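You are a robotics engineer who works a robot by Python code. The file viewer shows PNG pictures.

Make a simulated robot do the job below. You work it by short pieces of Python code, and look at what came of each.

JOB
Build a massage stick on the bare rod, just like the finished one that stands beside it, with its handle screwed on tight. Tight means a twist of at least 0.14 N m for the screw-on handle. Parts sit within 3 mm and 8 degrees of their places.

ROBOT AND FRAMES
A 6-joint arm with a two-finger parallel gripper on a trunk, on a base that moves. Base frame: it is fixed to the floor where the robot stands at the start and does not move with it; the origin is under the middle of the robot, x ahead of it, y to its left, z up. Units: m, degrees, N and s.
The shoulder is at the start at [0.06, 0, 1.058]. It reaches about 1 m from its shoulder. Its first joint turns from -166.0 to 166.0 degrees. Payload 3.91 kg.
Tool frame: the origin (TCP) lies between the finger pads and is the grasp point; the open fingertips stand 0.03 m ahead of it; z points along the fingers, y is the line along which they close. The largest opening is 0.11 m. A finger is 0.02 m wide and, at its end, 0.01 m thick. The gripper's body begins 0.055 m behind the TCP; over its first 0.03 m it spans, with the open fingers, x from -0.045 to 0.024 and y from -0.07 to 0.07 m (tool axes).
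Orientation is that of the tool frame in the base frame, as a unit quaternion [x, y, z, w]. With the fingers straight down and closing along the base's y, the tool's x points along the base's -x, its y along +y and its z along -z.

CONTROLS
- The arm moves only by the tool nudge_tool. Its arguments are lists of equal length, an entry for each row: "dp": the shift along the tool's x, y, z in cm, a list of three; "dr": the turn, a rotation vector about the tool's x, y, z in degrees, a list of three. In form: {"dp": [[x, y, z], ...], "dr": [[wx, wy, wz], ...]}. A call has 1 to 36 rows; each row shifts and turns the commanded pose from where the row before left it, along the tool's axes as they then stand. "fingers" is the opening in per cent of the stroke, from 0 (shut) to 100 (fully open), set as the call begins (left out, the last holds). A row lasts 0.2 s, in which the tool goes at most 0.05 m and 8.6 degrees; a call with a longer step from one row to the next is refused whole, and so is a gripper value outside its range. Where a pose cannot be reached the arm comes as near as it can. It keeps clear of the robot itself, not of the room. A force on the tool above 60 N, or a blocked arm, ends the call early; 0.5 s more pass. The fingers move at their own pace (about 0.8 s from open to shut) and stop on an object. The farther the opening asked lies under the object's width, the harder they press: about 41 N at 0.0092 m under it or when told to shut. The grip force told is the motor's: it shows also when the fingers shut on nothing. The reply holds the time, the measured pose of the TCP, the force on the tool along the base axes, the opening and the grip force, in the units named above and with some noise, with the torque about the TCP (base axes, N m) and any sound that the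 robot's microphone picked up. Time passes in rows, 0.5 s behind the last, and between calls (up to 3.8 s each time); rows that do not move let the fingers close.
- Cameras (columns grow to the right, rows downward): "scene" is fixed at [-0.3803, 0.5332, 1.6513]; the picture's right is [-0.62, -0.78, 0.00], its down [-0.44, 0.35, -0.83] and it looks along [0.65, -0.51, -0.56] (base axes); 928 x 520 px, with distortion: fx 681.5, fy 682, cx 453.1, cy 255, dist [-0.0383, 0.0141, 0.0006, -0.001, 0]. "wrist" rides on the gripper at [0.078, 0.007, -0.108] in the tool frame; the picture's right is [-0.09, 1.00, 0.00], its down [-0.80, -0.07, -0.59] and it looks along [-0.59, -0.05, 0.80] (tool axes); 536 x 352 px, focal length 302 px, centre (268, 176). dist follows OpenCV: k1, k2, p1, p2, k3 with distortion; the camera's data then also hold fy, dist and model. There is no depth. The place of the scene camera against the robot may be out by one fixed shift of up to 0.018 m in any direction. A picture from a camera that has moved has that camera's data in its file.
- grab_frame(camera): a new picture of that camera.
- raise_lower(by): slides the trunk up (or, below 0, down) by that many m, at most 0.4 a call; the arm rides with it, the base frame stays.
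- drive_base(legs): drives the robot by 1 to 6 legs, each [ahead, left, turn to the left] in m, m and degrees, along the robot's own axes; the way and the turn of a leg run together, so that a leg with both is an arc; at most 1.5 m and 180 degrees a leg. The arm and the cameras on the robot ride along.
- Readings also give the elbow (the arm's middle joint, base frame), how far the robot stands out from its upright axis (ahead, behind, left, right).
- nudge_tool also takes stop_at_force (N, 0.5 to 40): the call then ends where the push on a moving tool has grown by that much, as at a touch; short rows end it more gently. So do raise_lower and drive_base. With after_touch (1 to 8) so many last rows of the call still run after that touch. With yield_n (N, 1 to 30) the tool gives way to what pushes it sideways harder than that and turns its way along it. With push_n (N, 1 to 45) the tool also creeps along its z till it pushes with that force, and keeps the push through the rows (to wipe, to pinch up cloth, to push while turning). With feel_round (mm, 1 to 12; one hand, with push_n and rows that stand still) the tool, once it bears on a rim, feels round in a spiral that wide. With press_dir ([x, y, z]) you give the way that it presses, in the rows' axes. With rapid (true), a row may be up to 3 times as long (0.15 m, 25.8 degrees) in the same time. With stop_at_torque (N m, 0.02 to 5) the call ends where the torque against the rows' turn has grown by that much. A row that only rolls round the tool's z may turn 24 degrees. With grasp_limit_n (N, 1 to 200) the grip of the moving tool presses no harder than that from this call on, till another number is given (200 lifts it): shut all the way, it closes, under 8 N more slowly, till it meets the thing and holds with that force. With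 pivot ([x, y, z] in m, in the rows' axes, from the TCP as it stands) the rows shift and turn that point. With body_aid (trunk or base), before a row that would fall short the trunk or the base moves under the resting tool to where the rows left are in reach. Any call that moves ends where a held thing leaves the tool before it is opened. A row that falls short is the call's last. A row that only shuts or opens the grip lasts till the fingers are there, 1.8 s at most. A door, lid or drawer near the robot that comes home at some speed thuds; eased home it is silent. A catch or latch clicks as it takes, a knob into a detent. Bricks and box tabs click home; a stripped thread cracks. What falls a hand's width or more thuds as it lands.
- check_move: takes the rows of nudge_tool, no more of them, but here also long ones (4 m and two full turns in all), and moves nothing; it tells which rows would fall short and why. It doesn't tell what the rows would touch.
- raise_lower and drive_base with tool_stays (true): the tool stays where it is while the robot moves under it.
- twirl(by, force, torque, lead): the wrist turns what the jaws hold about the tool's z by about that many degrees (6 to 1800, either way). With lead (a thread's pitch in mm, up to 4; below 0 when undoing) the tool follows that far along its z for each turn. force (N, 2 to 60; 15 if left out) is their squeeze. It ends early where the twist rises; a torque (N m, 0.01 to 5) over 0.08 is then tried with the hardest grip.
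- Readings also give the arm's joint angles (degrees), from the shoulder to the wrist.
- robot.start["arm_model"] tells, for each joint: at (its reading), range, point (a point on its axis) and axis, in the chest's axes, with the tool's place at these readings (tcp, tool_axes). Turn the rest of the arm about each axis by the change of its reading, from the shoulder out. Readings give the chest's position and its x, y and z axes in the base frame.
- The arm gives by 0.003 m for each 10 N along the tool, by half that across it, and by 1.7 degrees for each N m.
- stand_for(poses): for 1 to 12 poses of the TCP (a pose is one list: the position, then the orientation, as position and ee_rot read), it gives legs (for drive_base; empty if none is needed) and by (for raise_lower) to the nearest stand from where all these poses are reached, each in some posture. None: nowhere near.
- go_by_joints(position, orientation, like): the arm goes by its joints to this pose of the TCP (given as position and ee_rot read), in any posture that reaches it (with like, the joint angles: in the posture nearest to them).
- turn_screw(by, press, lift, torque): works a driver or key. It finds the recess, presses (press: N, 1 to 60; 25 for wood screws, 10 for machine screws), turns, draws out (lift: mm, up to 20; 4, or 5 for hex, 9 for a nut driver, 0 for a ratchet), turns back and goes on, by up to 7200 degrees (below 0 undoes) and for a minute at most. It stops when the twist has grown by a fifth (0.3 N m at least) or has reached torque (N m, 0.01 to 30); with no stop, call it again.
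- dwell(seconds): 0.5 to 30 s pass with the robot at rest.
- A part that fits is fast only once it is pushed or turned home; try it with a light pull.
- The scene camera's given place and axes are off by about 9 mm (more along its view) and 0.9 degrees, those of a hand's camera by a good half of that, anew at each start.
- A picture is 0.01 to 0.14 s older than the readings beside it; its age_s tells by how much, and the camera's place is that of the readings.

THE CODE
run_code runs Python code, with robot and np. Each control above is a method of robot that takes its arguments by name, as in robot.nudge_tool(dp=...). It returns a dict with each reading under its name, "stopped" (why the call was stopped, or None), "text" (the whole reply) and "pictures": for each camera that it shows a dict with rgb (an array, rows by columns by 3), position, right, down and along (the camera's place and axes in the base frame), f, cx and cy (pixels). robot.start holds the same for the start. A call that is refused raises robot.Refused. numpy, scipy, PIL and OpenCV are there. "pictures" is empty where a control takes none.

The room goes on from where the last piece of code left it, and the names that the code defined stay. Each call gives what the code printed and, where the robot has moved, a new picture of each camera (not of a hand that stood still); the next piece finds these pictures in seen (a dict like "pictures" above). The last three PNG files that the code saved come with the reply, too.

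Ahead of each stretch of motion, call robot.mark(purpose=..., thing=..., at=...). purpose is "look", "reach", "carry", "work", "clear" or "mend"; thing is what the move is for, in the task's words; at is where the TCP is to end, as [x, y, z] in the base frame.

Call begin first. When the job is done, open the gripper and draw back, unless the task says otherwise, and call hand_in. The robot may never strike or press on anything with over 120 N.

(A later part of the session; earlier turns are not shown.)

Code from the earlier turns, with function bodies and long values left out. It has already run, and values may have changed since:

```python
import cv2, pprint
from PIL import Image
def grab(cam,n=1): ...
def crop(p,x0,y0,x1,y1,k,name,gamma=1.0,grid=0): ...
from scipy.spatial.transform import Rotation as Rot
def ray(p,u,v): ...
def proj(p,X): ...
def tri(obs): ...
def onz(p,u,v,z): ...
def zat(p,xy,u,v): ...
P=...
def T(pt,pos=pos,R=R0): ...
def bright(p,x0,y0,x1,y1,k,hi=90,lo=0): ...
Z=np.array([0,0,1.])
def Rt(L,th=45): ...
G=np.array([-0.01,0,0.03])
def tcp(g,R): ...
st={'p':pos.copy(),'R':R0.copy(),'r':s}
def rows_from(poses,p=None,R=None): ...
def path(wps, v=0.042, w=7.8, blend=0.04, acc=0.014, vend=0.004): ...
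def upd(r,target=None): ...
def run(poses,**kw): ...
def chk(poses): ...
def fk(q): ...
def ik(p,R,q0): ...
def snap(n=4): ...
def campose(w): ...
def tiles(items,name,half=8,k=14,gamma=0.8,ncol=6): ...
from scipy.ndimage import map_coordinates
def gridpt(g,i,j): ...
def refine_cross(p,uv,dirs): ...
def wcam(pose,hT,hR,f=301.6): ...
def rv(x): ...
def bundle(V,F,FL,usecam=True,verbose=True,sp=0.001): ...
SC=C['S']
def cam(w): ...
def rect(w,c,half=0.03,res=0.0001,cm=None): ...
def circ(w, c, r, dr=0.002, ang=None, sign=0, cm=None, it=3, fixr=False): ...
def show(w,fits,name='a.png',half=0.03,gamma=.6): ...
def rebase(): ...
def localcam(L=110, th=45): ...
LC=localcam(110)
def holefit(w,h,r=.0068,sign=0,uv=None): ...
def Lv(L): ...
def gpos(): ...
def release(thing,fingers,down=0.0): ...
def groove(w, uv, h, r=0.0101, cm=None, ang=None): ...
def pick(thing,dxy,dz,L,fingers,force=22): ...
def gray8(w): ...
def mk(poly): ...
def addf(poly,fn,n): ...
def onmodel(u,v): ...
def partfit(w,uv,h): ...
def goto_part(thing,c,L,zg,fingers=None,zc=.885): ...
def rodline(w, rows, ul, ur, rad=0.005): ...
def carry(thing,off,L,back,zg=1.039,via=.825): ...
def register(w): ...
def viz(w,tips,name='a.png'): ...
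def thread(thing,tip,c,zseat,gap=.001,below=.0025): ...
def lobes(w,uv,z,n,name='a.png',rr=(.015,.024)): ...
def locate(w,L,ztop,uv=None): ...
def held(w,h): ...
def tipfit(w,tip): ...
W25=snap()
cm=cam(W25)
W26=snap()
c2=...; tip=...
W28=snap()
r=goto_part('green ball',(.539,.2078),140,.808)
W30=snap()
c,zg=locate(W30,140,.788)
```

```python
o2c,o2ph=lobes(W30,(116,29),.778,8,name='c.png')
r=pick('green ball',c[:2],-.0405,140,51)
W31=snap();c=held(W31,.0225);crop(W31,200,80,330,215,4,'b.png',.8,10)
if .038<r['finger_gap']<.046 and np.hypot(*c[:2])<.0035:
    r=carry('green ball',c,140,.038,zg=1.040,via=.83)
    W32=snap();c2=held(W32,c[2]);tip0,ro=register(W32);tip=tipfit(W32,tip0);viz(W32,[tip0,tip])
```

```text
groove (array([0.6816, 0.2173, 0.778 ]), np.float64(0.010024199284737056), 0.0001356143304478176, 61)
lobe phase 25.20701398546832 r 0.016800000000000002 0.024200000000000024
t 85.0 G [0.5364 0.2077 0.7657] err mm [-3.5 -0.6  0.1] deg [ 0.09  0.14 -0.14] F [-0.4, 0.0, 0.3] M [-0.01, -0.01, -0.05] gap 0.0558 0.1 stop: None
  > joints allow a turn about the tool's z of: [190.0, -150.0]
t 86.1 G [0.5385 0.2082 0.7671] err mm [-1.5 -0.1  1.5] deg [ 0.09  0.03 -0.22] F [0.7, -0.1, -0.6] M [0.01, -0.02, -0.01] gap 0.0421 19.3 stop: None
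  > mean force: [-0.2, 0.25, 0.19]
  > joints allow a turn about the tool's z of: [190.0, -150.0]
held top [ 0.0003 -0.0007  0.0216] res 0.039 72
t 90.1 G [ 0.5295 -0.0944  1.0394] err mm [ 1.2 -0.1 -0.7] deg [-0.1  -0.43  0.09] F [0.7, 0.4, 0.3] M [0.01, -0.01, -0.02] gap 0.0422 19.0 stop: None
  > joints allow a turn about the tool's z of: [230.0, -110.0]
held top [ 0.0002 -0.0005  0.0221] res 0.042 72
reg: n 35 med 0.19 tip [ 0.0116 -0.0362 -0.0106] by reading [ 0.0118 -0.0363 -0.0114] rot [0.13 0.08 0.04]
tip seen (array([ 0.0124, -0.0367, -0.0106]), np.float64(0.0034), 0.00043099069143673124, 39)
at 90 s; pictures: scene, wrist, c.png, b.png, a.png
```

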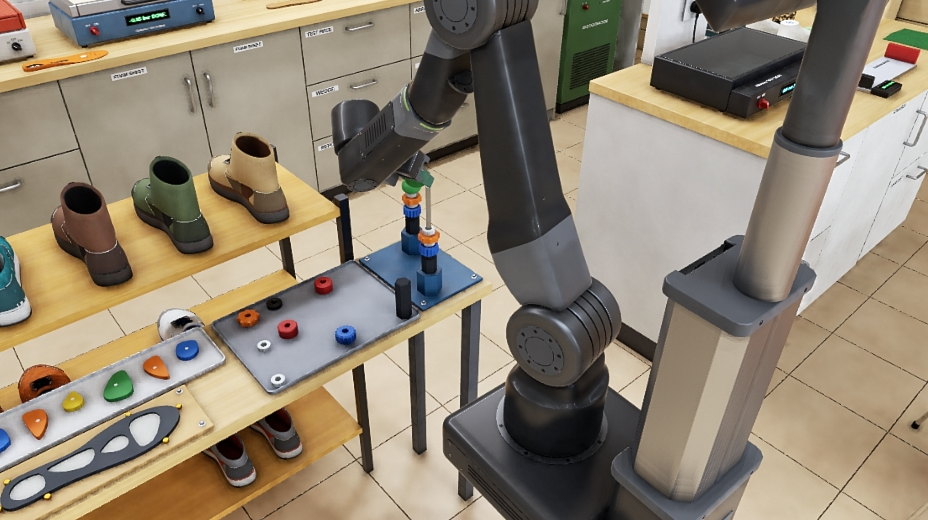

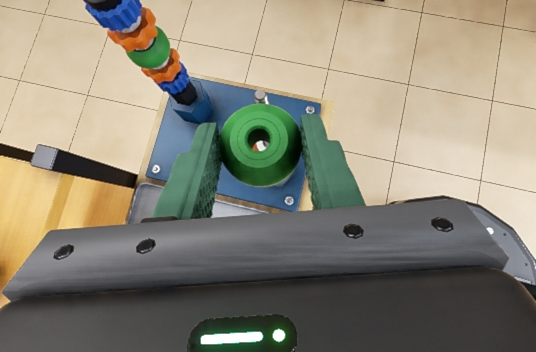

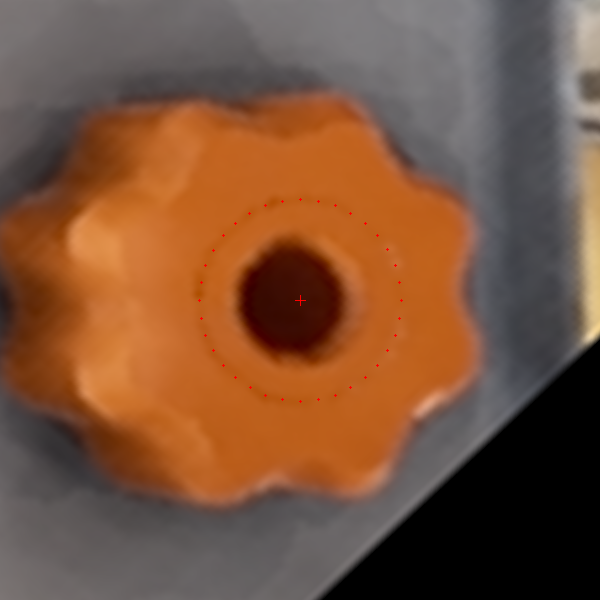

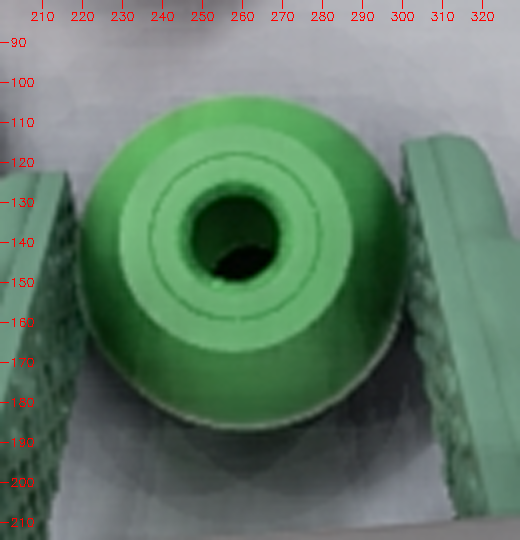

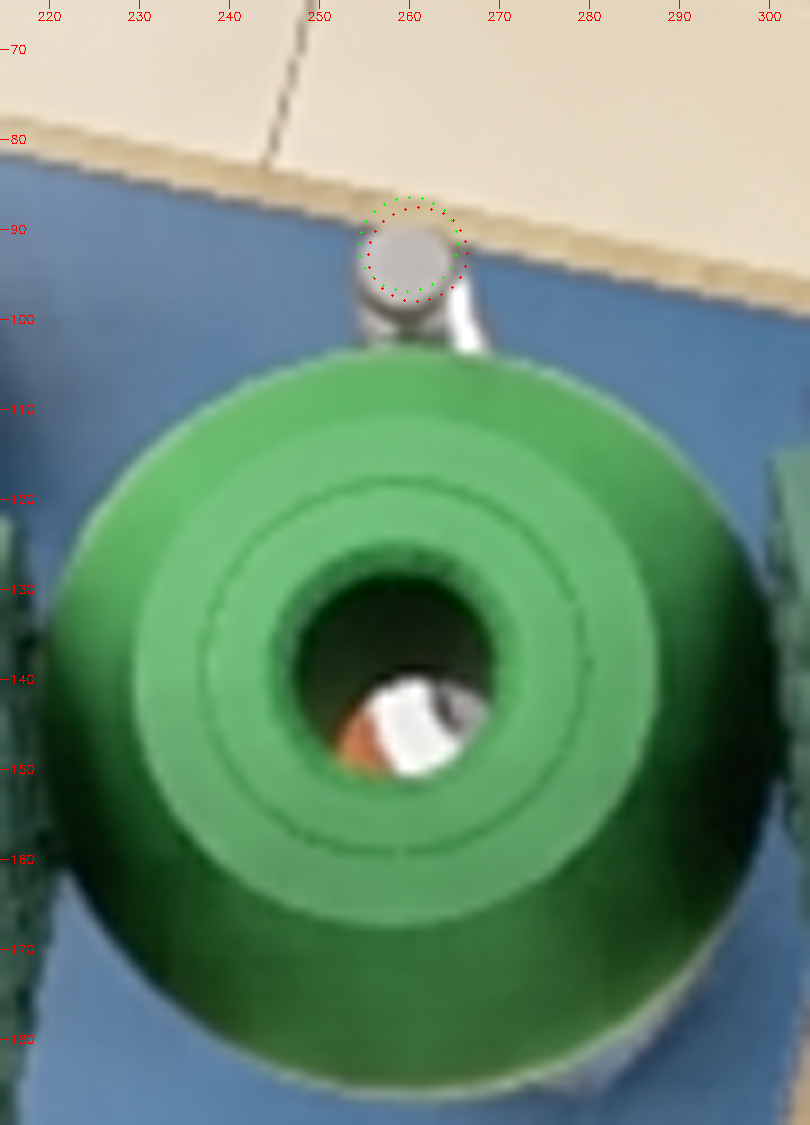

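```python
c=(c+c2)/2;tip=onz(LC,259.7,93.5,-.011)
r=thread('green ball',tip,c,.9217,gap=.0015,below=.0045)
W33=snap();crop(W33,170,0,350,215,4,'a.png',0.9,10)
```

```text
zg 1.0391880712560062 shift [ 0.0121 -0.0351  0.    ] descent 0.1159880712560063
t 93.1 G [ 0.5409 -0.1284  1.0162] err mm [-0.4  1.  -0.1] deg [ 0.14  0.1  -0.01] F [0.0, 0.1, -0.5] M [0.0, 0.02, 0.02] gap 0.0422 18.3 stop: None
  > joints allow a turn about the tool's z of: [230.0, -110.0]
t 94.7 G [ 0.5397 -0.1283  0.9231] err mm [-1.7  1.1 -0.2] deg [ 0.19 -0.01  0.11] F [0.1, -0.8, 0.3] M [-0.02, 0.01, -0.03] gap 0.0422 18.5 stop: None
  > joints allow a turn about the tool's z of: [210.0, -130.0]
at 95 s; pictures: scene, wrist, a.png
```

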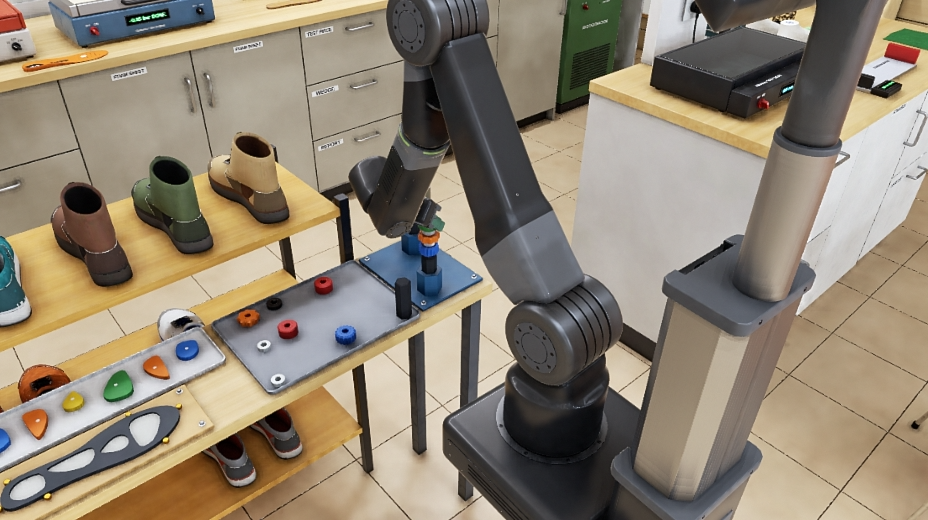

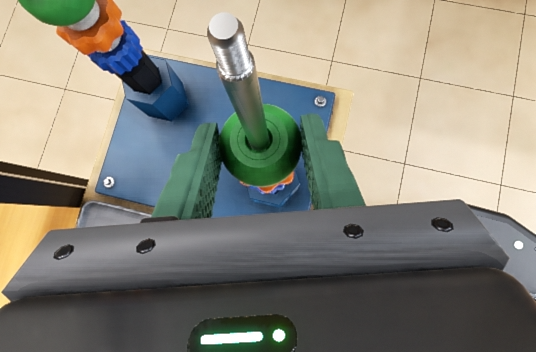

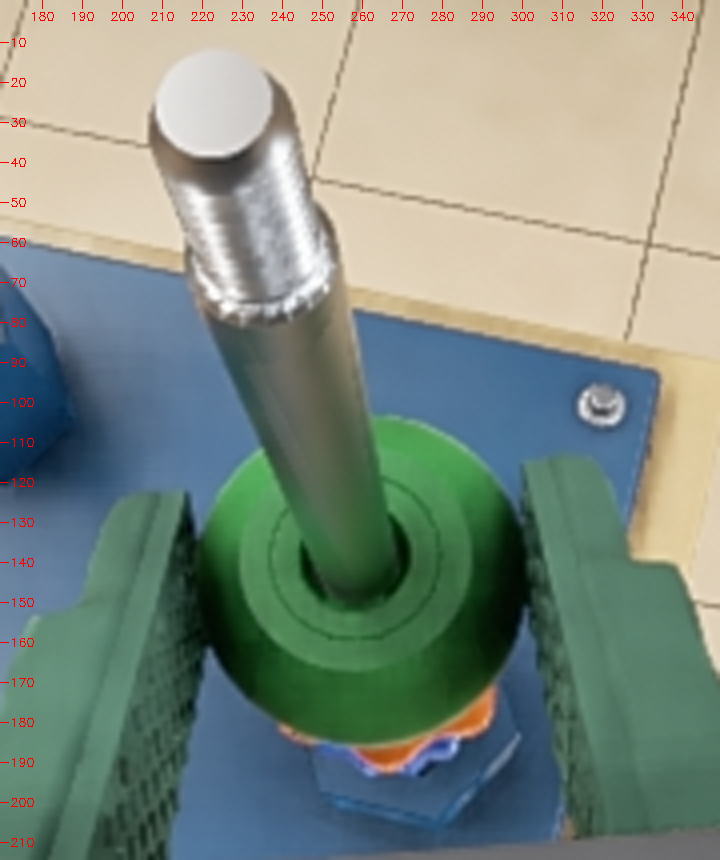

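```python
r=release('green ball',50)
W34=snap();g=groove(W34,(258.5,138.5),.021,ang=range(0,220,5));print(g,'top',.1605-(.1605-.021)*.01012/g[1])
r=goto_part('white spacer',(.5885,.2262),120,.792)
W35=snap();c,zg=locate(W35,120,.7725)
```

```text
t 95.8 G [ 0.5392 -0.1284  0.9235] err mm [-2.1  1.   0.2] deg [0.25 0.08 0.08] F [0.1, -0.7, -0.3] M [0.01, 0.01, 0.0] gap 0.0547 0.1 stop: None
  > mean force: [-0.01, -0.01, -0.38]
  > joints allow a turn about the tool's z of: [210.0, -130.0]
(array([ 0.0004, -0.0007,  0.021 ]), np.float64(0.010074054659769226), 4.498769539659515e-05, 44) top 0.020363774053381994
t 99.5 G [0.5907 0.226  0.7893] err mm [ 2.2 -0.1 -2.7] deg [-0.04 -0.11 -0.26] F [0.6, 0.0, -0.4] M [0.02, -0.01, 0.01] gap 0.0547 0.1 stop: None
  > joints allow a turn about the tool's z of: [210.0, -130.0]
groove (array([ 0.0004,  0.0012, -0.0182]), np.float64(0.010237759983720599), 8.931388184797891e-05, 72) -> top rel G [ 0.0001  0.0015 -0.0161] top z 0.774554917268749
at 100 s; pictures: scene, wrist, a.png
```

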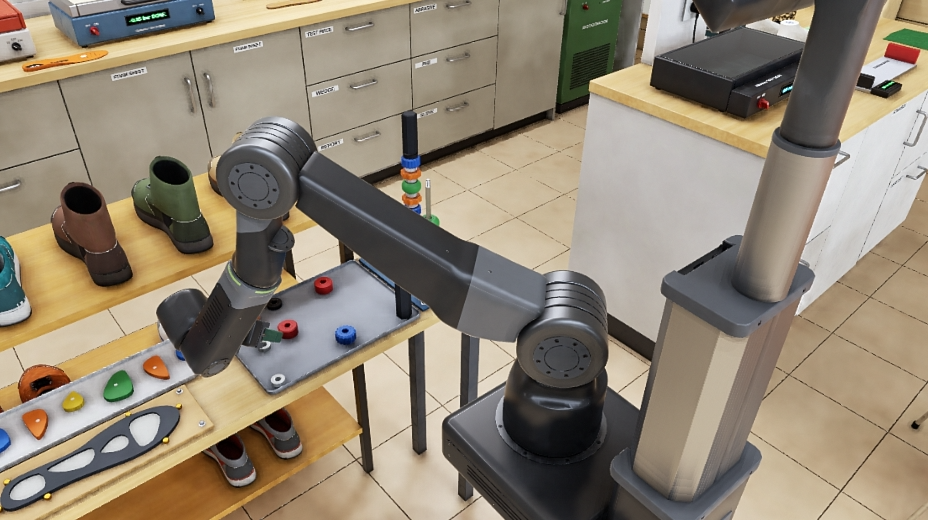

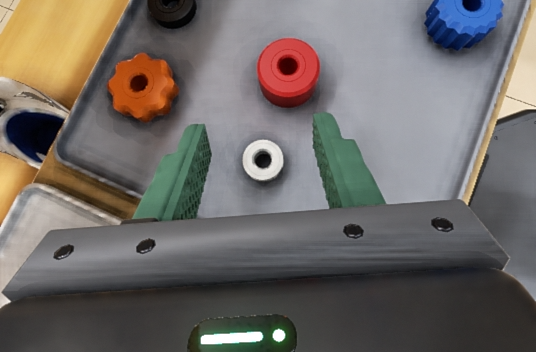

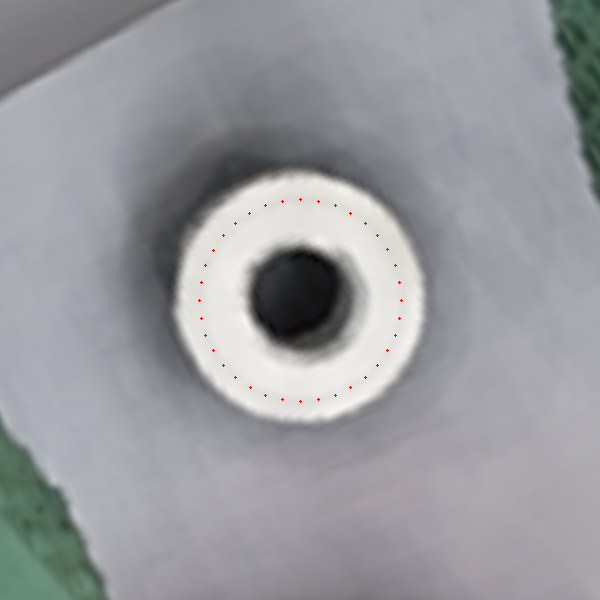

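```python
o2c,o2ph=lobes(W35,(139,82),.778,8,name='c.png')
cm=cam(W35);print('rim far',[onz(cm,*uv,.77) for uv in[(56,150),(100,55),(128,5)]])
r=pick('white spacer',c[:2],-.0238,120,34)
W36=snap();c=held(W36,.007);crop(W36,200,90,330,215,4,'b.png',1,10)
if .022<r['finger_gap']<.026 and np.hypot(*c[:2])<.0035:
    r=carry('white spacer',c,120,.024)
    W37=snap();c2=held(W37,c[2]);tip0,ro=register(W37);tip=tipfit(W37,tip0);viz(W37,[tip0,tip])
```

```text
groove (array([0.6818, 0.2172, 0.778 ]), np.float64(0.010049609886890864), 0.00011037172612218815, 72)
lobe phase 25.499166046130746 r 0.017000000000000005 0.024200000000000024
rim far [array([0.7135, 0.2771, 0.77  ]), array([0.72 , 0.209, 0.77 ]), array([0.7205, 0.1693, 0.77  ])]
t 100.6 G [0.5903 0.229  0.7665] err mm [-0.5  1.6  0.9] deg [-0.31 -0.02  0.14] F [0.3, -0.2, -0.4] M [-0.05, 0.01, 0.0] gap 0.04 0.0 stop: None
  > joints allow a turn about the tool's z of: [200.0, -130.0]
t 102.0 G [0.5906 0.226  0.7659] err mm [-0.1 -1.5  0.4] deg [-0.17  0.14  0.01] F [-0.2, -0.2, 0.0] M [0.02, 0.03, -0.02] gap 0.0238 18.8 stop: None
  > mean force: [-0.11, -0.14, 0.01]
  > joints allow a turn about the tool's z of: [200.0, -130.0]
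held top [-0.0002  0.0006  0.0071] res 0.089 68
t 106.0 G [ 0.533  -0.1076  1.0384] err mm [-0.3  1.2 -0.7] deg [-0.19  0.08  0.05] F [0.7, 0.4, 0.0] M [-0.01, -0.02, -0.01] gap 0.0238 19.2 stop: None
  > joints allow a turn about the tool's z of: [230.0, -110.0]
held top [-0.0001  0.0003  0.0061] res 0.051 53
reg: n 39 med 0.17 tip [ 0.0079 -0.0226 -0.0101] by reading [ 0.0083 -0.0231 -0.0104] rot [ 0.13 -0.44  0.  ]
tip seen (array([ 0.0082, -0.0222, -0.0101]), np.float64(0.0034), 0.00015613944628483723, 39)
at 106 s; pictures: scene, wrist, c.png, b.png, a.png
```

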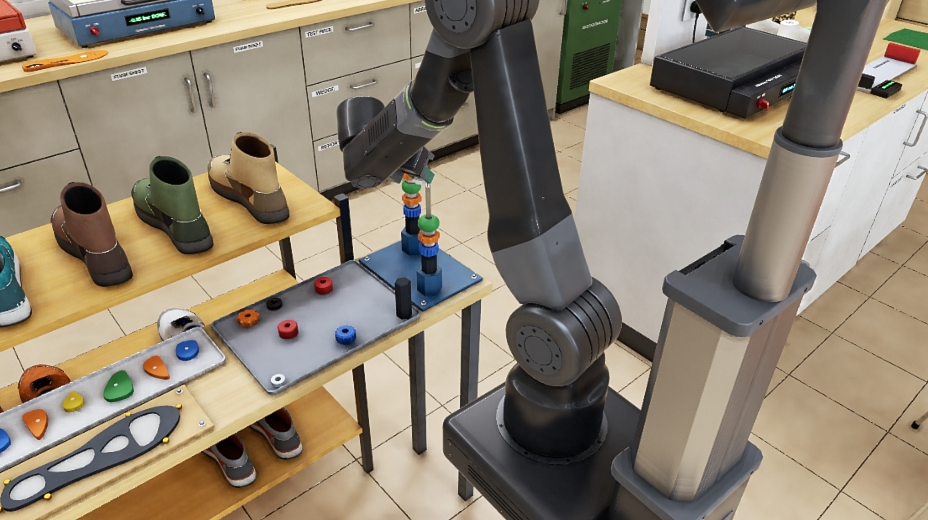

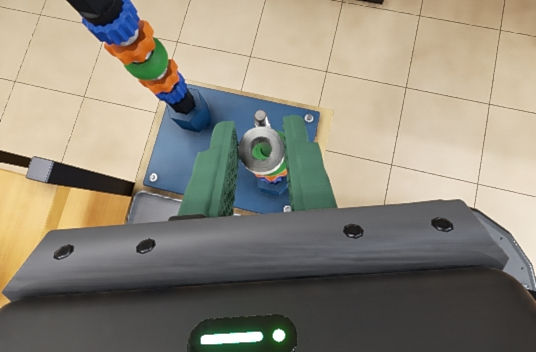

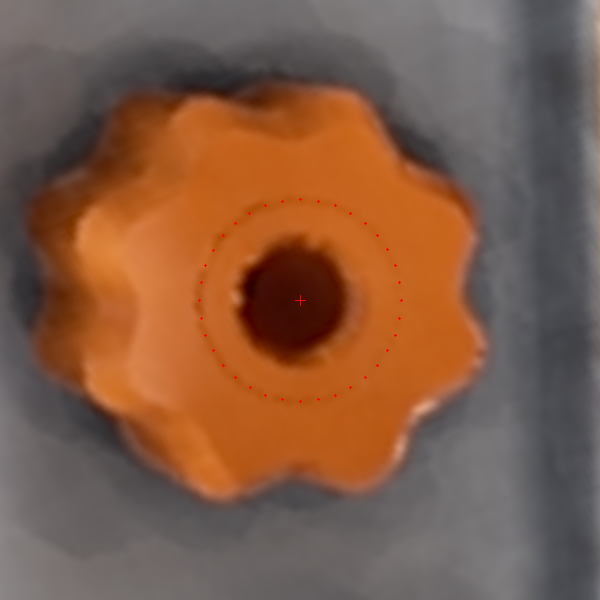

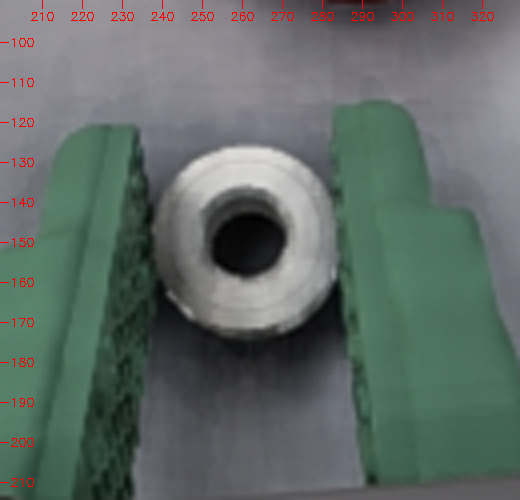

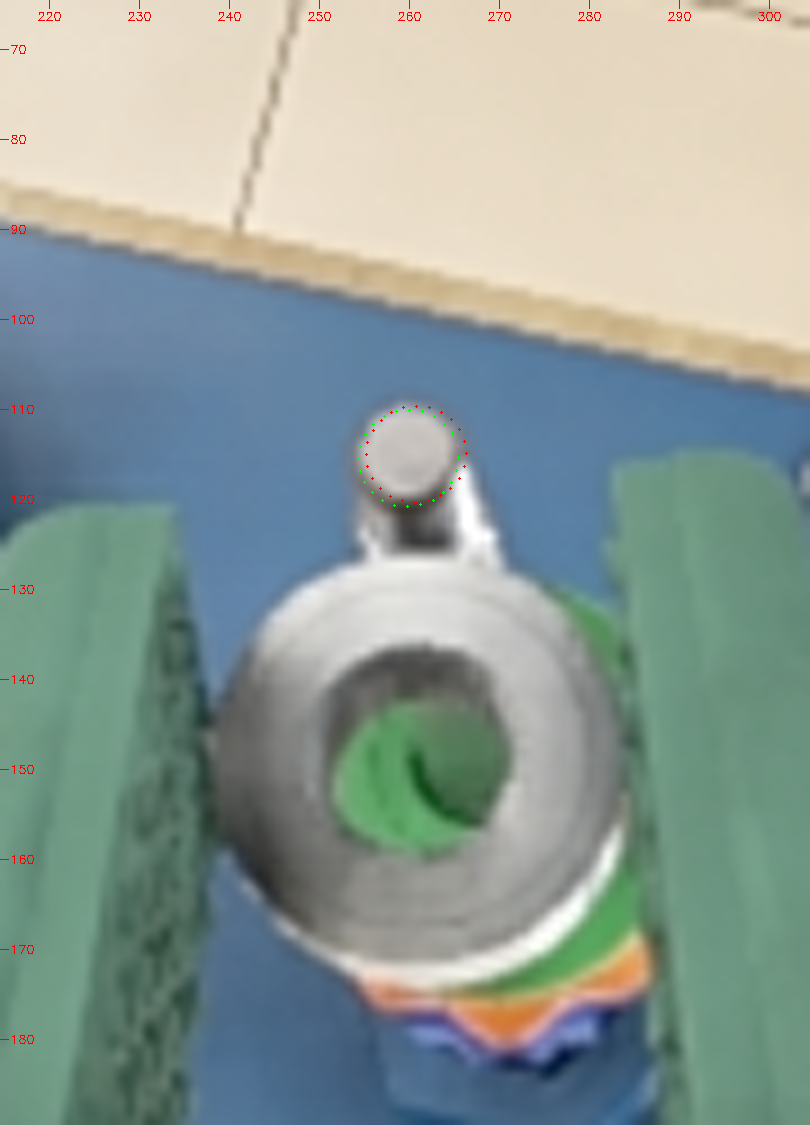

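```python
c=(c+c2)/2;tip[1]-=.0003
r=thread('white spacer',tip,c,.9468,gap=.0015)
W38=snap();crop(W38,170,0,350,215,4,'b.png',0.9,10)
def seated(r,z): return (not r['stopped']) and abs(r['ft_force'][2])<15 and abs((st['m']+st['M']@G)[2]-z)<.004
if seated(r,.948):
    r=release('white spacer',49);W39=snap()
    r=goto_part('orange wheel',(.6818,.2172),160.5,.798)
    W40=snap();c,zg=locate(W40,160.5,.778)
```

```text
zg 1.0382309728218382 shift [ 0.0084 -0.023   0.    ] descent 0.08993097282183826
t 108.4 G [ 0.5405 -0.1299  1.0162] err mm [-0.9  0.7  0.8] deg [-0.23  0.1   0.14] F [0.5, 0.4, -0.1] M [-0.01, 0.01, 0.02] gap 0.0238 19.3 stop: None
  > joints allow a turn about the tool's z of: [230.0, -110.0]
t 109.9 G [ 0.54   -0.1291  0.9506] err mm [-1.4  1.3  2.3] deg [ 0.3  -0.01 -0.15] F [0.1, -0.9, -0.5] M [0.0, 0.0, 0.03] gap 0.0238 19.5 stop: None
  > joints allow a turn about the tool's z of: [210.0, -120.0]
t 110.7 G [ 0.5398 -0.1292  0.951 ] err mm [-1.7  1.2  2.6] deg [ 0.17 -0.04  0.05] F [0.4, -0.8, 0.5] M [0.0, 0.04, 0.01] gap 0.0539 0.1 stop: None
  > mean force: [0.19, -0.25, 0.3]
  > joints allow a turn about the tool's z of: [210.0, -120.0]
t 114.6 G [0.6812 0.2151 0.7999] err mm [-0.7 -2.1  1.9] deg [ 0.03 -0.12 -0.17] F [0.2, 0.2, -0.4] M [0.0, 0.02, 0.0] gap 0.0539 0.1 stop: None
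  > joints allow a turn about the tool's z of: [210.0, -130.0]
groove (array([-0.0008,  0.0028, -0.021 ]), np.float64(0.009970663802821507), 9.617158369409559e-05, 72) -> top rel G [-0.0002  0.0028 -0.0237] top z 0.7752822978717827
at 115 s; pictures: scene, wrist, b.png, a.png
```

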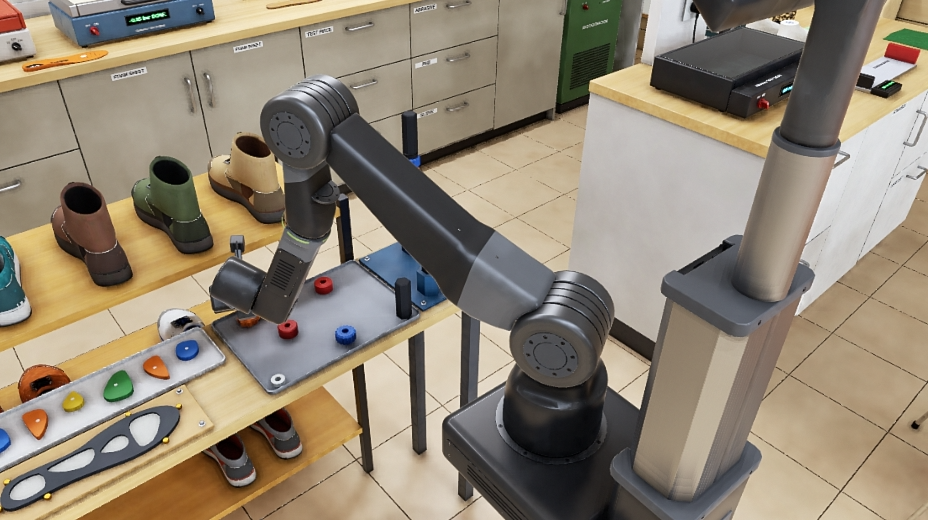

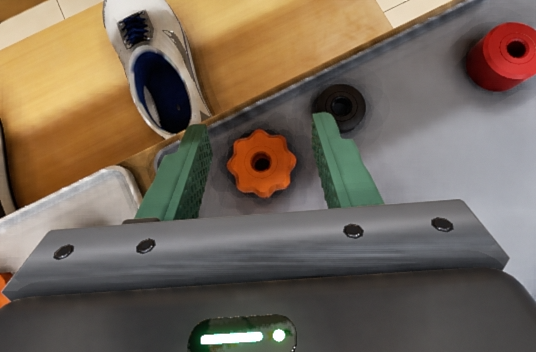

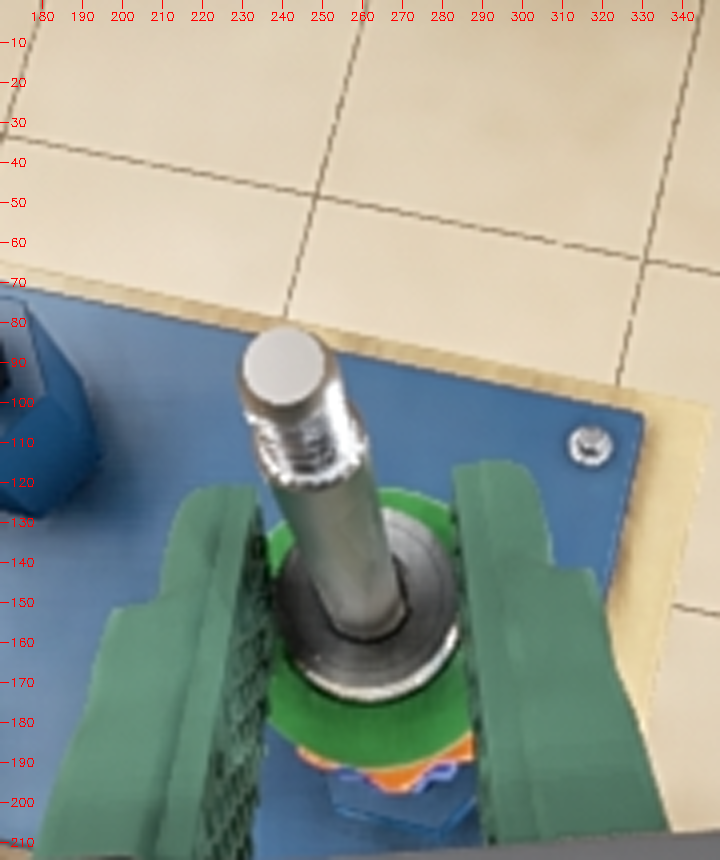

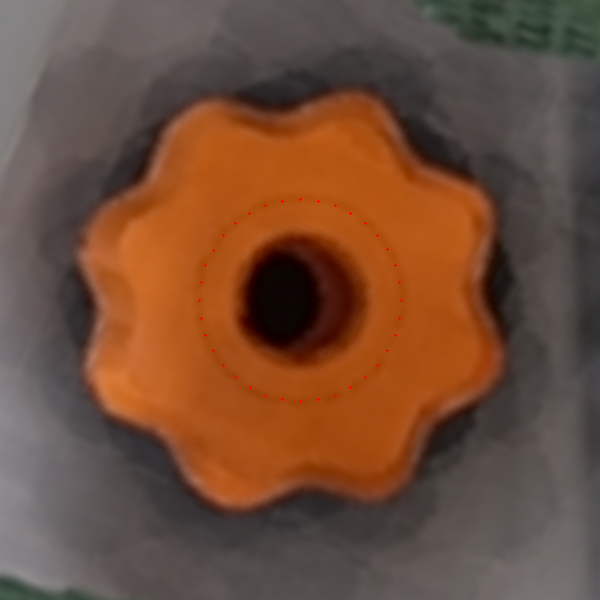

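```python
cm=cam(W40);g=groove(W40,(341,106),.772,cm=cm);print('k2',g,onz(cm,341,106,.772))
r=pick('orange wheel',c[:2],-.0345,160.5,49)
W41=snap();c=held(W41,.012);crop(W41,200,90,330,215,4,'b.png',.8,10)
if .036<r['finger_gap']<.045 and np.hypot(*c[:2])<.0035:
    r=carry('orange wheel',c,160.5,.036)
    W42=snap();c2=held(W42,c[2]);tip0,ro=register(W42);tip=tipfit(W42,tip0);viz(W42,[tip0,tip])
```

```text
k2 (array([0.694 , 0.1557, 0.772 ]), np.float64(0.010101346880481301), 5.2626705142399394e-05, 63) [0.6936 0.1558 0.772 ]
t 115.9 G [0.6837 0.2196 0.7642] err mm [ 2.7  1.7 -1.2] deg [ 0.03 -0.12 -0.17] F [-0.3, -1.1, 0.6] M [-0.01, -0.01, -0.02] gap 0.0539 0.0 stop: None
  > joints allow a turn about the tool's z of: [200.0, -130.0]
t 117.1 G [0.6839 0.219  0.7643] err mm [ 3.1  1.2 -1.1] deg [-0.27  0.19  0.06] F [0.4, 0.5, -0.3] M [0.01, -0.01, 0.03] gap 0.0414 18.7 stop: None
  > mean force: [0.17, 0.2, 0.04]
  > joints allow a turn about the tool's z of: [200.0, -130.0]
held top [0.    0.    0.013] res 0.057 72
t 121.3 G [ 0.527  -0.0979  1.0362] err mm [-2.  -1.2 -2.8] deg [ 0.28 -0.07  0.14] F [0.1, -0.5, -0.1] M [0.01, 0.04, -0.01] gap 0.0414 18.9 stop: None
  > joints allow a turn about the tool's z of: [230.0, -110.0]
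held top [-0.0001  0.0002  0.0137] res 0.05 72
reg: n 33 med 0.13 tip [ 0.0132 -0.0325 -0.0072] by reading [ 0.0143 -0.0328 -0.0082] rot [-0.14 -0.32 -0.01]
tip seen (array([ 0.0138, -0.0313, -0.0072]), np.float64(0.0034), 0.00017718701906523863, 39)
at 121 s; pictures: scene, wrist, b.png, a.png
```

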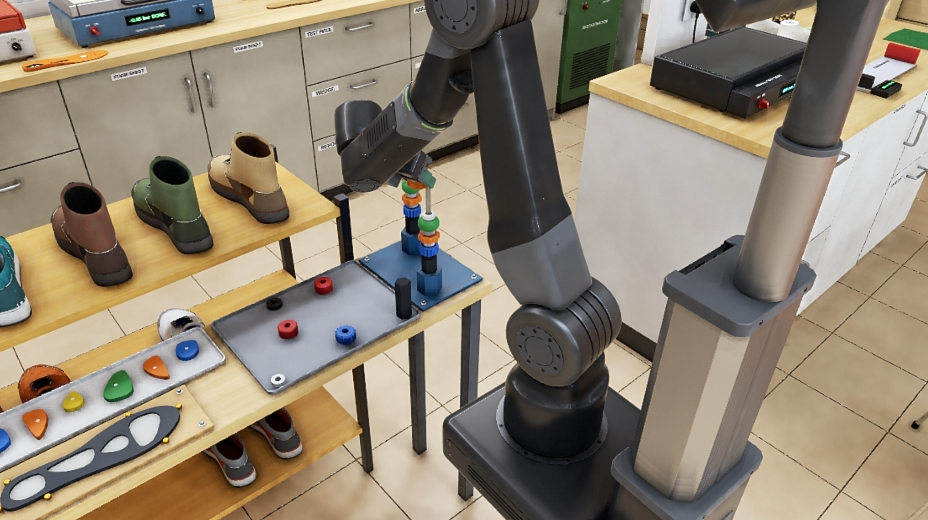

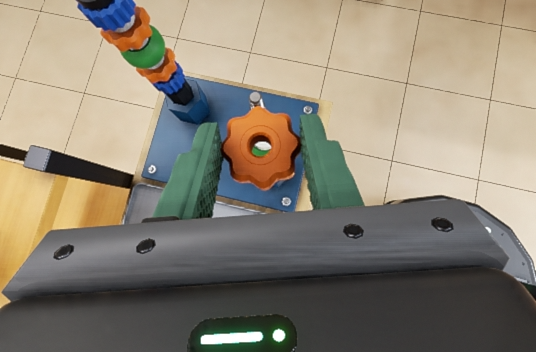

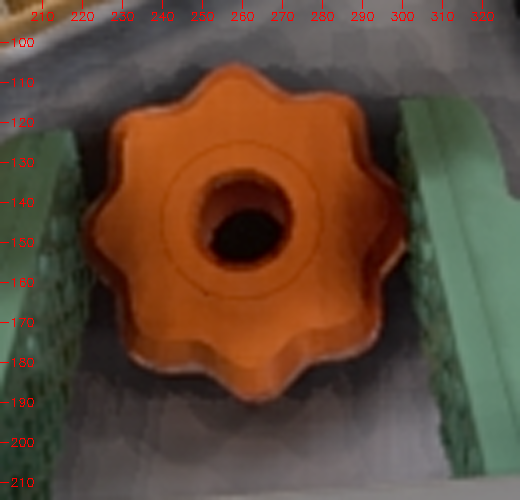

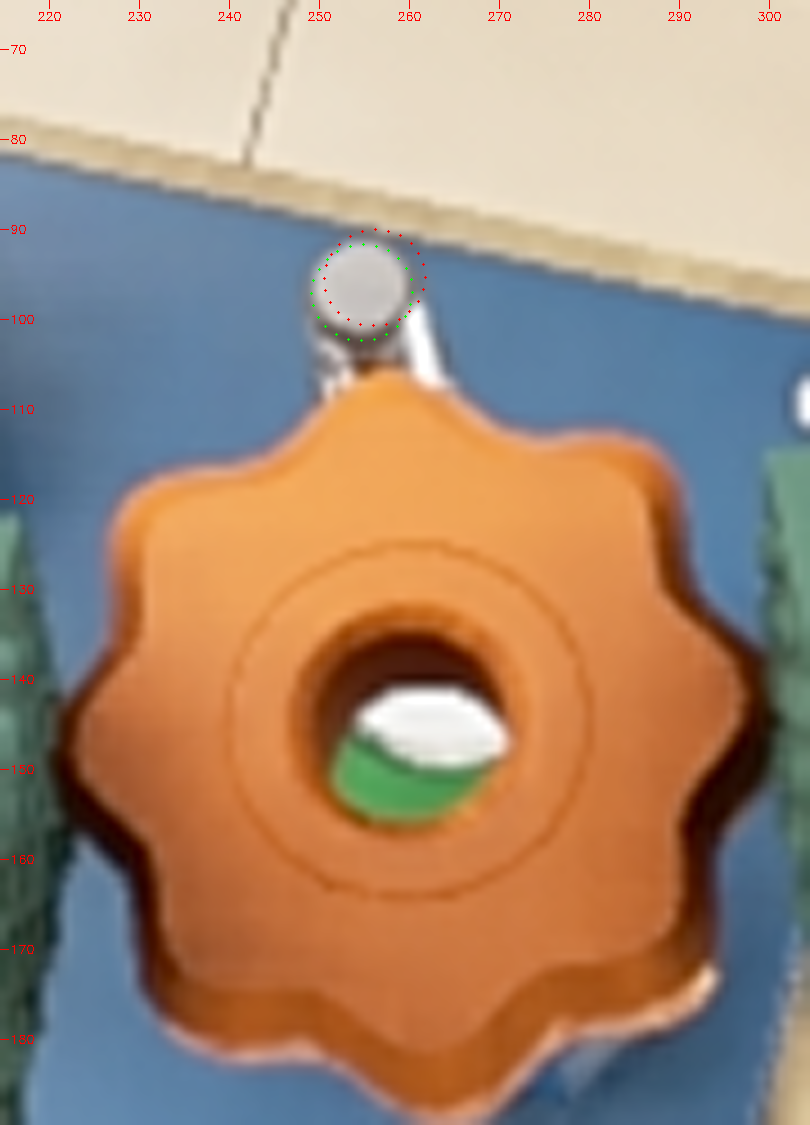

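```python
c=(c+c2)/2;tip=onz(LC,254.8,96.2,-.0077)
r=thread('orange wheel',tip,c,.9555,gap=.0015,below=.003)
W43=snap();crop(W43,170,0,350,215,4,'b.png',0.9,10)
if seated(r,.957):
    r=release('orange wheel',48);W44=snap()
    r=goto_part('white spacer',(.4915,.247),165,.792)
    W45=snap();c,zg=locate(W45,165,.7725)
```

```text
zg 1.0359286674355985 shift [ 0.014  -0.0322  0.    ] descent 0.07892866743559857
t 124.2 G [ 0.5399 -0.1297  1.0154] err mm [-1.1  0.4  2.2] deg [ 0.28 -0.07  0.14] F [-0.2, 0.3, -1.3] M [-0.01, 0.01, 0.01] gap 0.0414 18.7 stop: None
  > joints allow a turn about the tool's z of: [230.0, -110.0]
t 125.5 G [ 0.5415 -0.1298  0.96  ] err mm [0.5 0.4 2.7] deg [ 0.25 -0.11  0.08] F [-0.5, 0.1, -0.5] M [-0.01, 0.07, 0.02] gap 0.0414 18.6 stop: None
  > joints allow a turn about the tool's z of: [220.0, -120.0]
t 126.6 G [ 0.5416 -0.13    0.96  ] err mm [0.6 0.1 2.7] deg [ 0.28 -0.07  0.14] F [0.9, 0.2, 0.1] M [0.01, 0.0, -0.04] gap 0.0533 0.0 stop: None
  > mean force: [0.03, 0.04, 0.01]
  > joints allow a turn about the tool's z of: [220.0, -120.0]
t 130.1 G [0.4923 0.2494 0.7901] err mm [ 0.8  2.7 -2. ] deg [-0.5  -0.15 -0.37] F [-0.5, 0.2, -0.9] M [0.0, 0.0, 0.01] gap 0.0533 0.1 stop: None
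  > joints allow a turn about the tool's z of: [180.0, -160.0]
groove (array([-0.0012, -0.0004, -0.0185]), np.float64(0.010166384630703797), 0.00011342192876639783, 70) -> top rel G [-0.0014 -0.0004 -0.0177] top z 0.7733168015441328
at 130 s; pictures: scene, wrist, b.png, a.png
```

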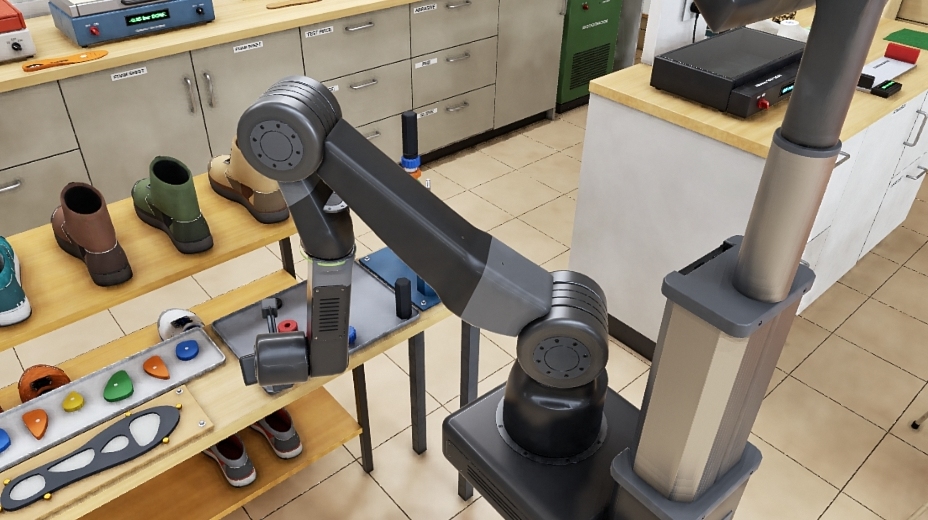

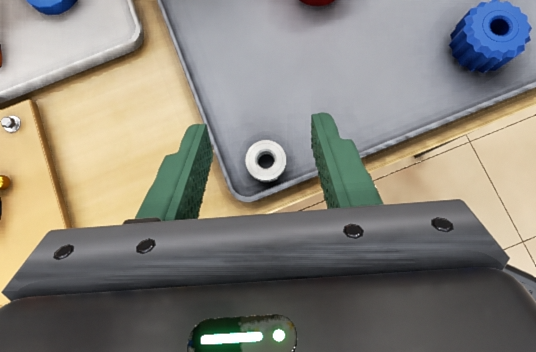

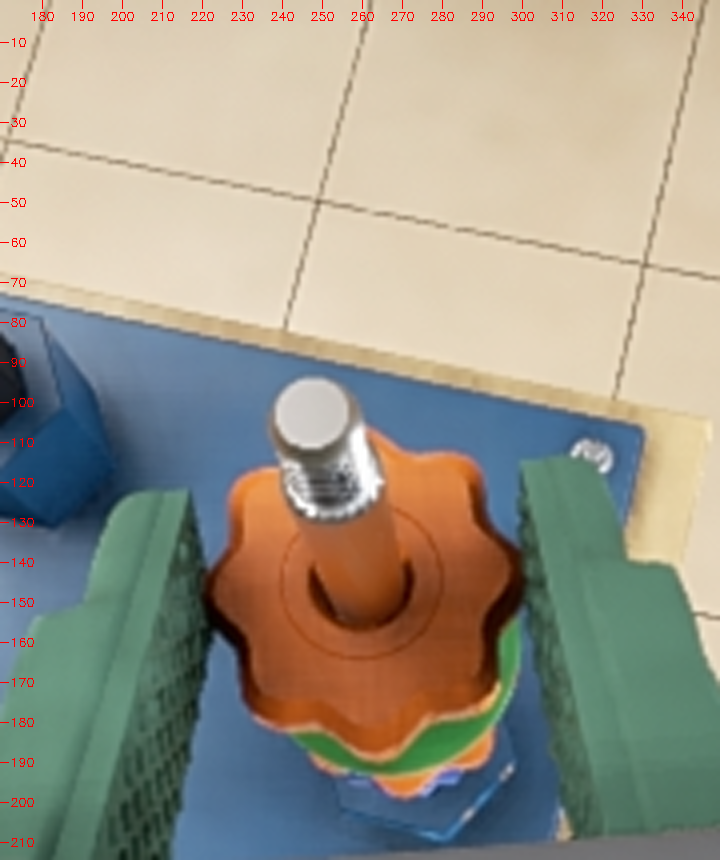

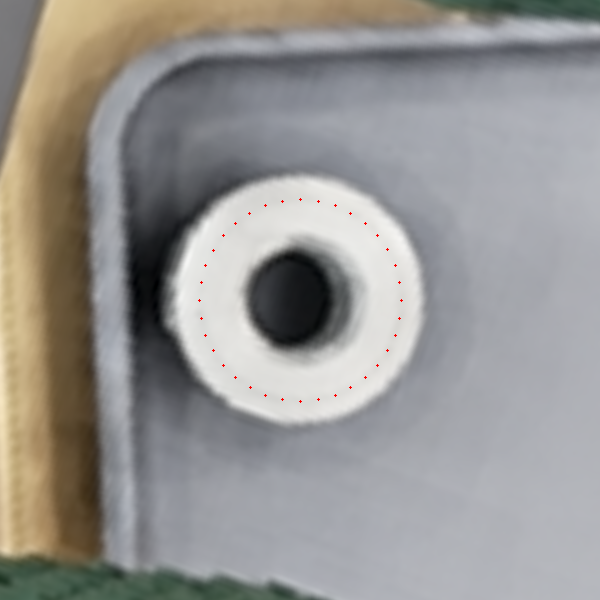

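```python
out=[]
for w in(W45,W35,W25,W30):
    a=(255*(rect(w,np.array([.485,.185,.770]),half=.04,res=.0002)/255)**.9).astype(np.uint8)
    for x in range(0,400,25): cv2.line(a,(x,0),(x,10),(255,0,0),1)
    out.append(a);print(cam(w)['position'])
Image.fromarray(np.hstack(out)).save('a.png')
for w in(W45,W35,W25,W30):
    xs=np.arange(.46,.50,.0005);q=proj(cam(w),np.stack([xs,0*xs+.19,0*xs+.77],1));v=np.stack([map_coordinates(w['mean'][...,j],[q[:,1],q[:,0]],order=1) for j in(0,2)],1)
    print([(round(x*1000,1),int(a),int(b)) for x,(a,b) in zip(xs,v)][10:56:2])
```

```text
[0.452  0.2522 0.9504]
[0.5631 0.2553 0.9497]
[0.4568 0.1641 0.952 ]
[0.5048 0.2264 0.9667]
[(np.float64(465.0), 188, 112), (np.float64(466.0), 178, 103), (np.float64(467.0), 158, 89), (np.float64(468.0), 115, 59), (np.float64(469.0), 82, 39), (np.float64(470.0), 71, 33), (np.float64(471.0), 62, 30), (np.float64(472.0), 49, 26), (np.float64(473.0), 77, 72), (np.float64(474.0), 107, 114), (np.float64(475.0), 147, 157), (np.float64(476.0), 131, 139), (np.float64(477.0), 112, 120), (np.float64(478.0), 130, 139), (np.float64(479.0), 143, 153), (np.float64(480.0), 142, 152), (np.float64(481.0), 140, 150), (np.float64(482.0), 147, 156), (np.float64(483.0), 148, 156), (np.float64(484.0), 147, 156), (np.float64(485.0), 149, 158), (np.float64(486.0), 152, 161), (np.float64(487.0), 152, 161)]
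[(np.float64(465.0), 84, 88), (np.float64(466.0), 86, 89), (np.float64(467.0), 86, 90), (np.float64(468.0), 87, 90), (np.float64(469.0), 87, 90), (np.float64(470.0), 85, 88), (np.float64(471.0), 77, 79), (np.float64(472.0), 44, 38), (np.float64(473.0), 115, 72), (np.float64(474.0), 219, 146), (np.float64(475.0), 194, 121), (np.float64(476.0), 175, 112), (np.float64(477.0), 164, 134), (np.float64(478.0), 184, 189), (np.float64(479.0), 176, 186), (np.float64(480.0), 115, 122), (np.float64(481.0), 99, 105), (np.float64(482.0), 107, 114), (np.float64(483.0), 124, 134), (np.float64(484.0), 136, 147), (np.float64(485.0), 135, 147), (np.float64(486.0), 143, 154), (np.float64(487.0), 152, 163)]
[(np.float64(465.0), 106, 107), (np.float64(466.0), 105, 106), (np.float64(467.0), 104, 105), (np.float64(468.0), 102, 103), (np.float64(469.0), 99, 96), (np.float64(470.0), 72, 57), (np.float64(471.0), 52, 26), (np.float64(472.0), 47, 21), (np.float64(473.0), 49, 33), (np.float64(474.0), 117, 115), (np.float64(475.0), 147, 153), (np.float64(476.0), 156, 163), (np.float64(477.0), 107, 114), (np.float64(478.0), 108, 116), (np.float64(479.0), 123, 133), (np.float64(480.0), 126, 136), (np.float64(481.0), 122, 132), (np.float64(482.0), 121, 131), (np.float64(483.0), 133, 143), (np.float64(484.0), 136, 145), (np.float64(485.0), 139, 148), (np.float64(486.0), 143, 152), (np.float64(487.0), 147, 157)]
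[(np.float64(465.0), 121, 123), (np.float64(466.0), 122, 124), (np.float64(467.0), 123, 124), (np.float64(468.0), 122, 123), (np.float64(469.0), 121, 122), (np.float64(470.0), 118, 118), (np.float64(471.0), 114, 115), (np.float64(472.0), 113, 114), (np.float64(473.0), 110, 111), (np.float64(474.0), 109, 110), (np.float64(475.0), 107, 108), (np.float64(476.0), 105, 106), (np.float64(477.0), 103, 104), (np.float64(478.0), 100, 101), (np.float64(479.0), 99, 100), (np.float64(480.0), 93, 96), (np.float64(481.0), 81, 88), (np.float64(482.0), 67, 79), (np.float64(483.0), 62, 78), (np.float64(484.0), 64, 80), (np.float64(485.0), 64, 81), (np.float64(486.0), 65, 82), (np.float64(487.0), 66, 84)]
at 130 s; pictures: a.png
```

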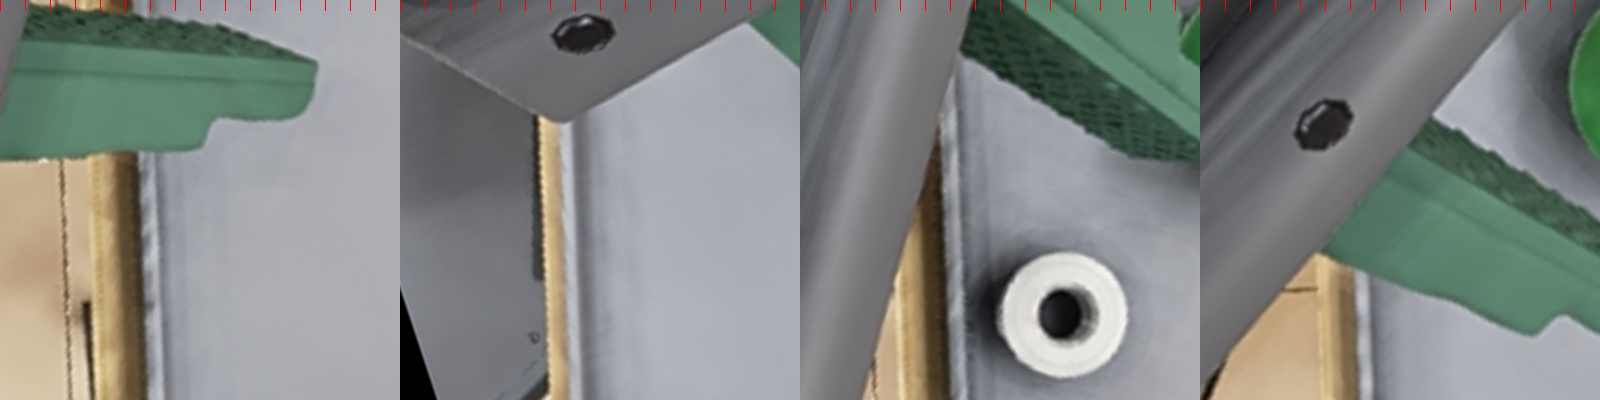

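```python
rebase();R=Rt(165);st['R']=Rot.from_matrix([st['M'],R]).mean().as_matrix();g=st['m']+st['M']@G;st['p']=tcp(g,st['R'])
t=g+np.array([c[0]-.0003,c[1]-.0018,-.0246]);tp=tcp(t,R)
robot.mark(purpose='reach',thing='white spacer',at=tp.tolist())
r=run([(tp+z*Z,R) for z in(.021,.017,.013,.009,.006,.0035,.0015,0)],fingers=31,stop_at_force=3)
W46=snap();c=held(W46,.0065);crop(W46,200,90,330,215,6,'a.png',1,10)
```

```text
t 132.0 G [0.4902 0.2442 0.7649] err mm [-0.4 -3.1 -0.6] deg [ 0.14  0.13 -0.01] F [0.2, 0.2, -0.4] M [-0.04, 0.01, 0.0] gap 0.0339 0.0 stop: None
  > joints allow a turn about the tool's z of: [170.0, -160.0]
held top [0.0035 0.0007 0.0071] res 0.096 71
at 132 s; pictures: scene, wrist, a.png
```

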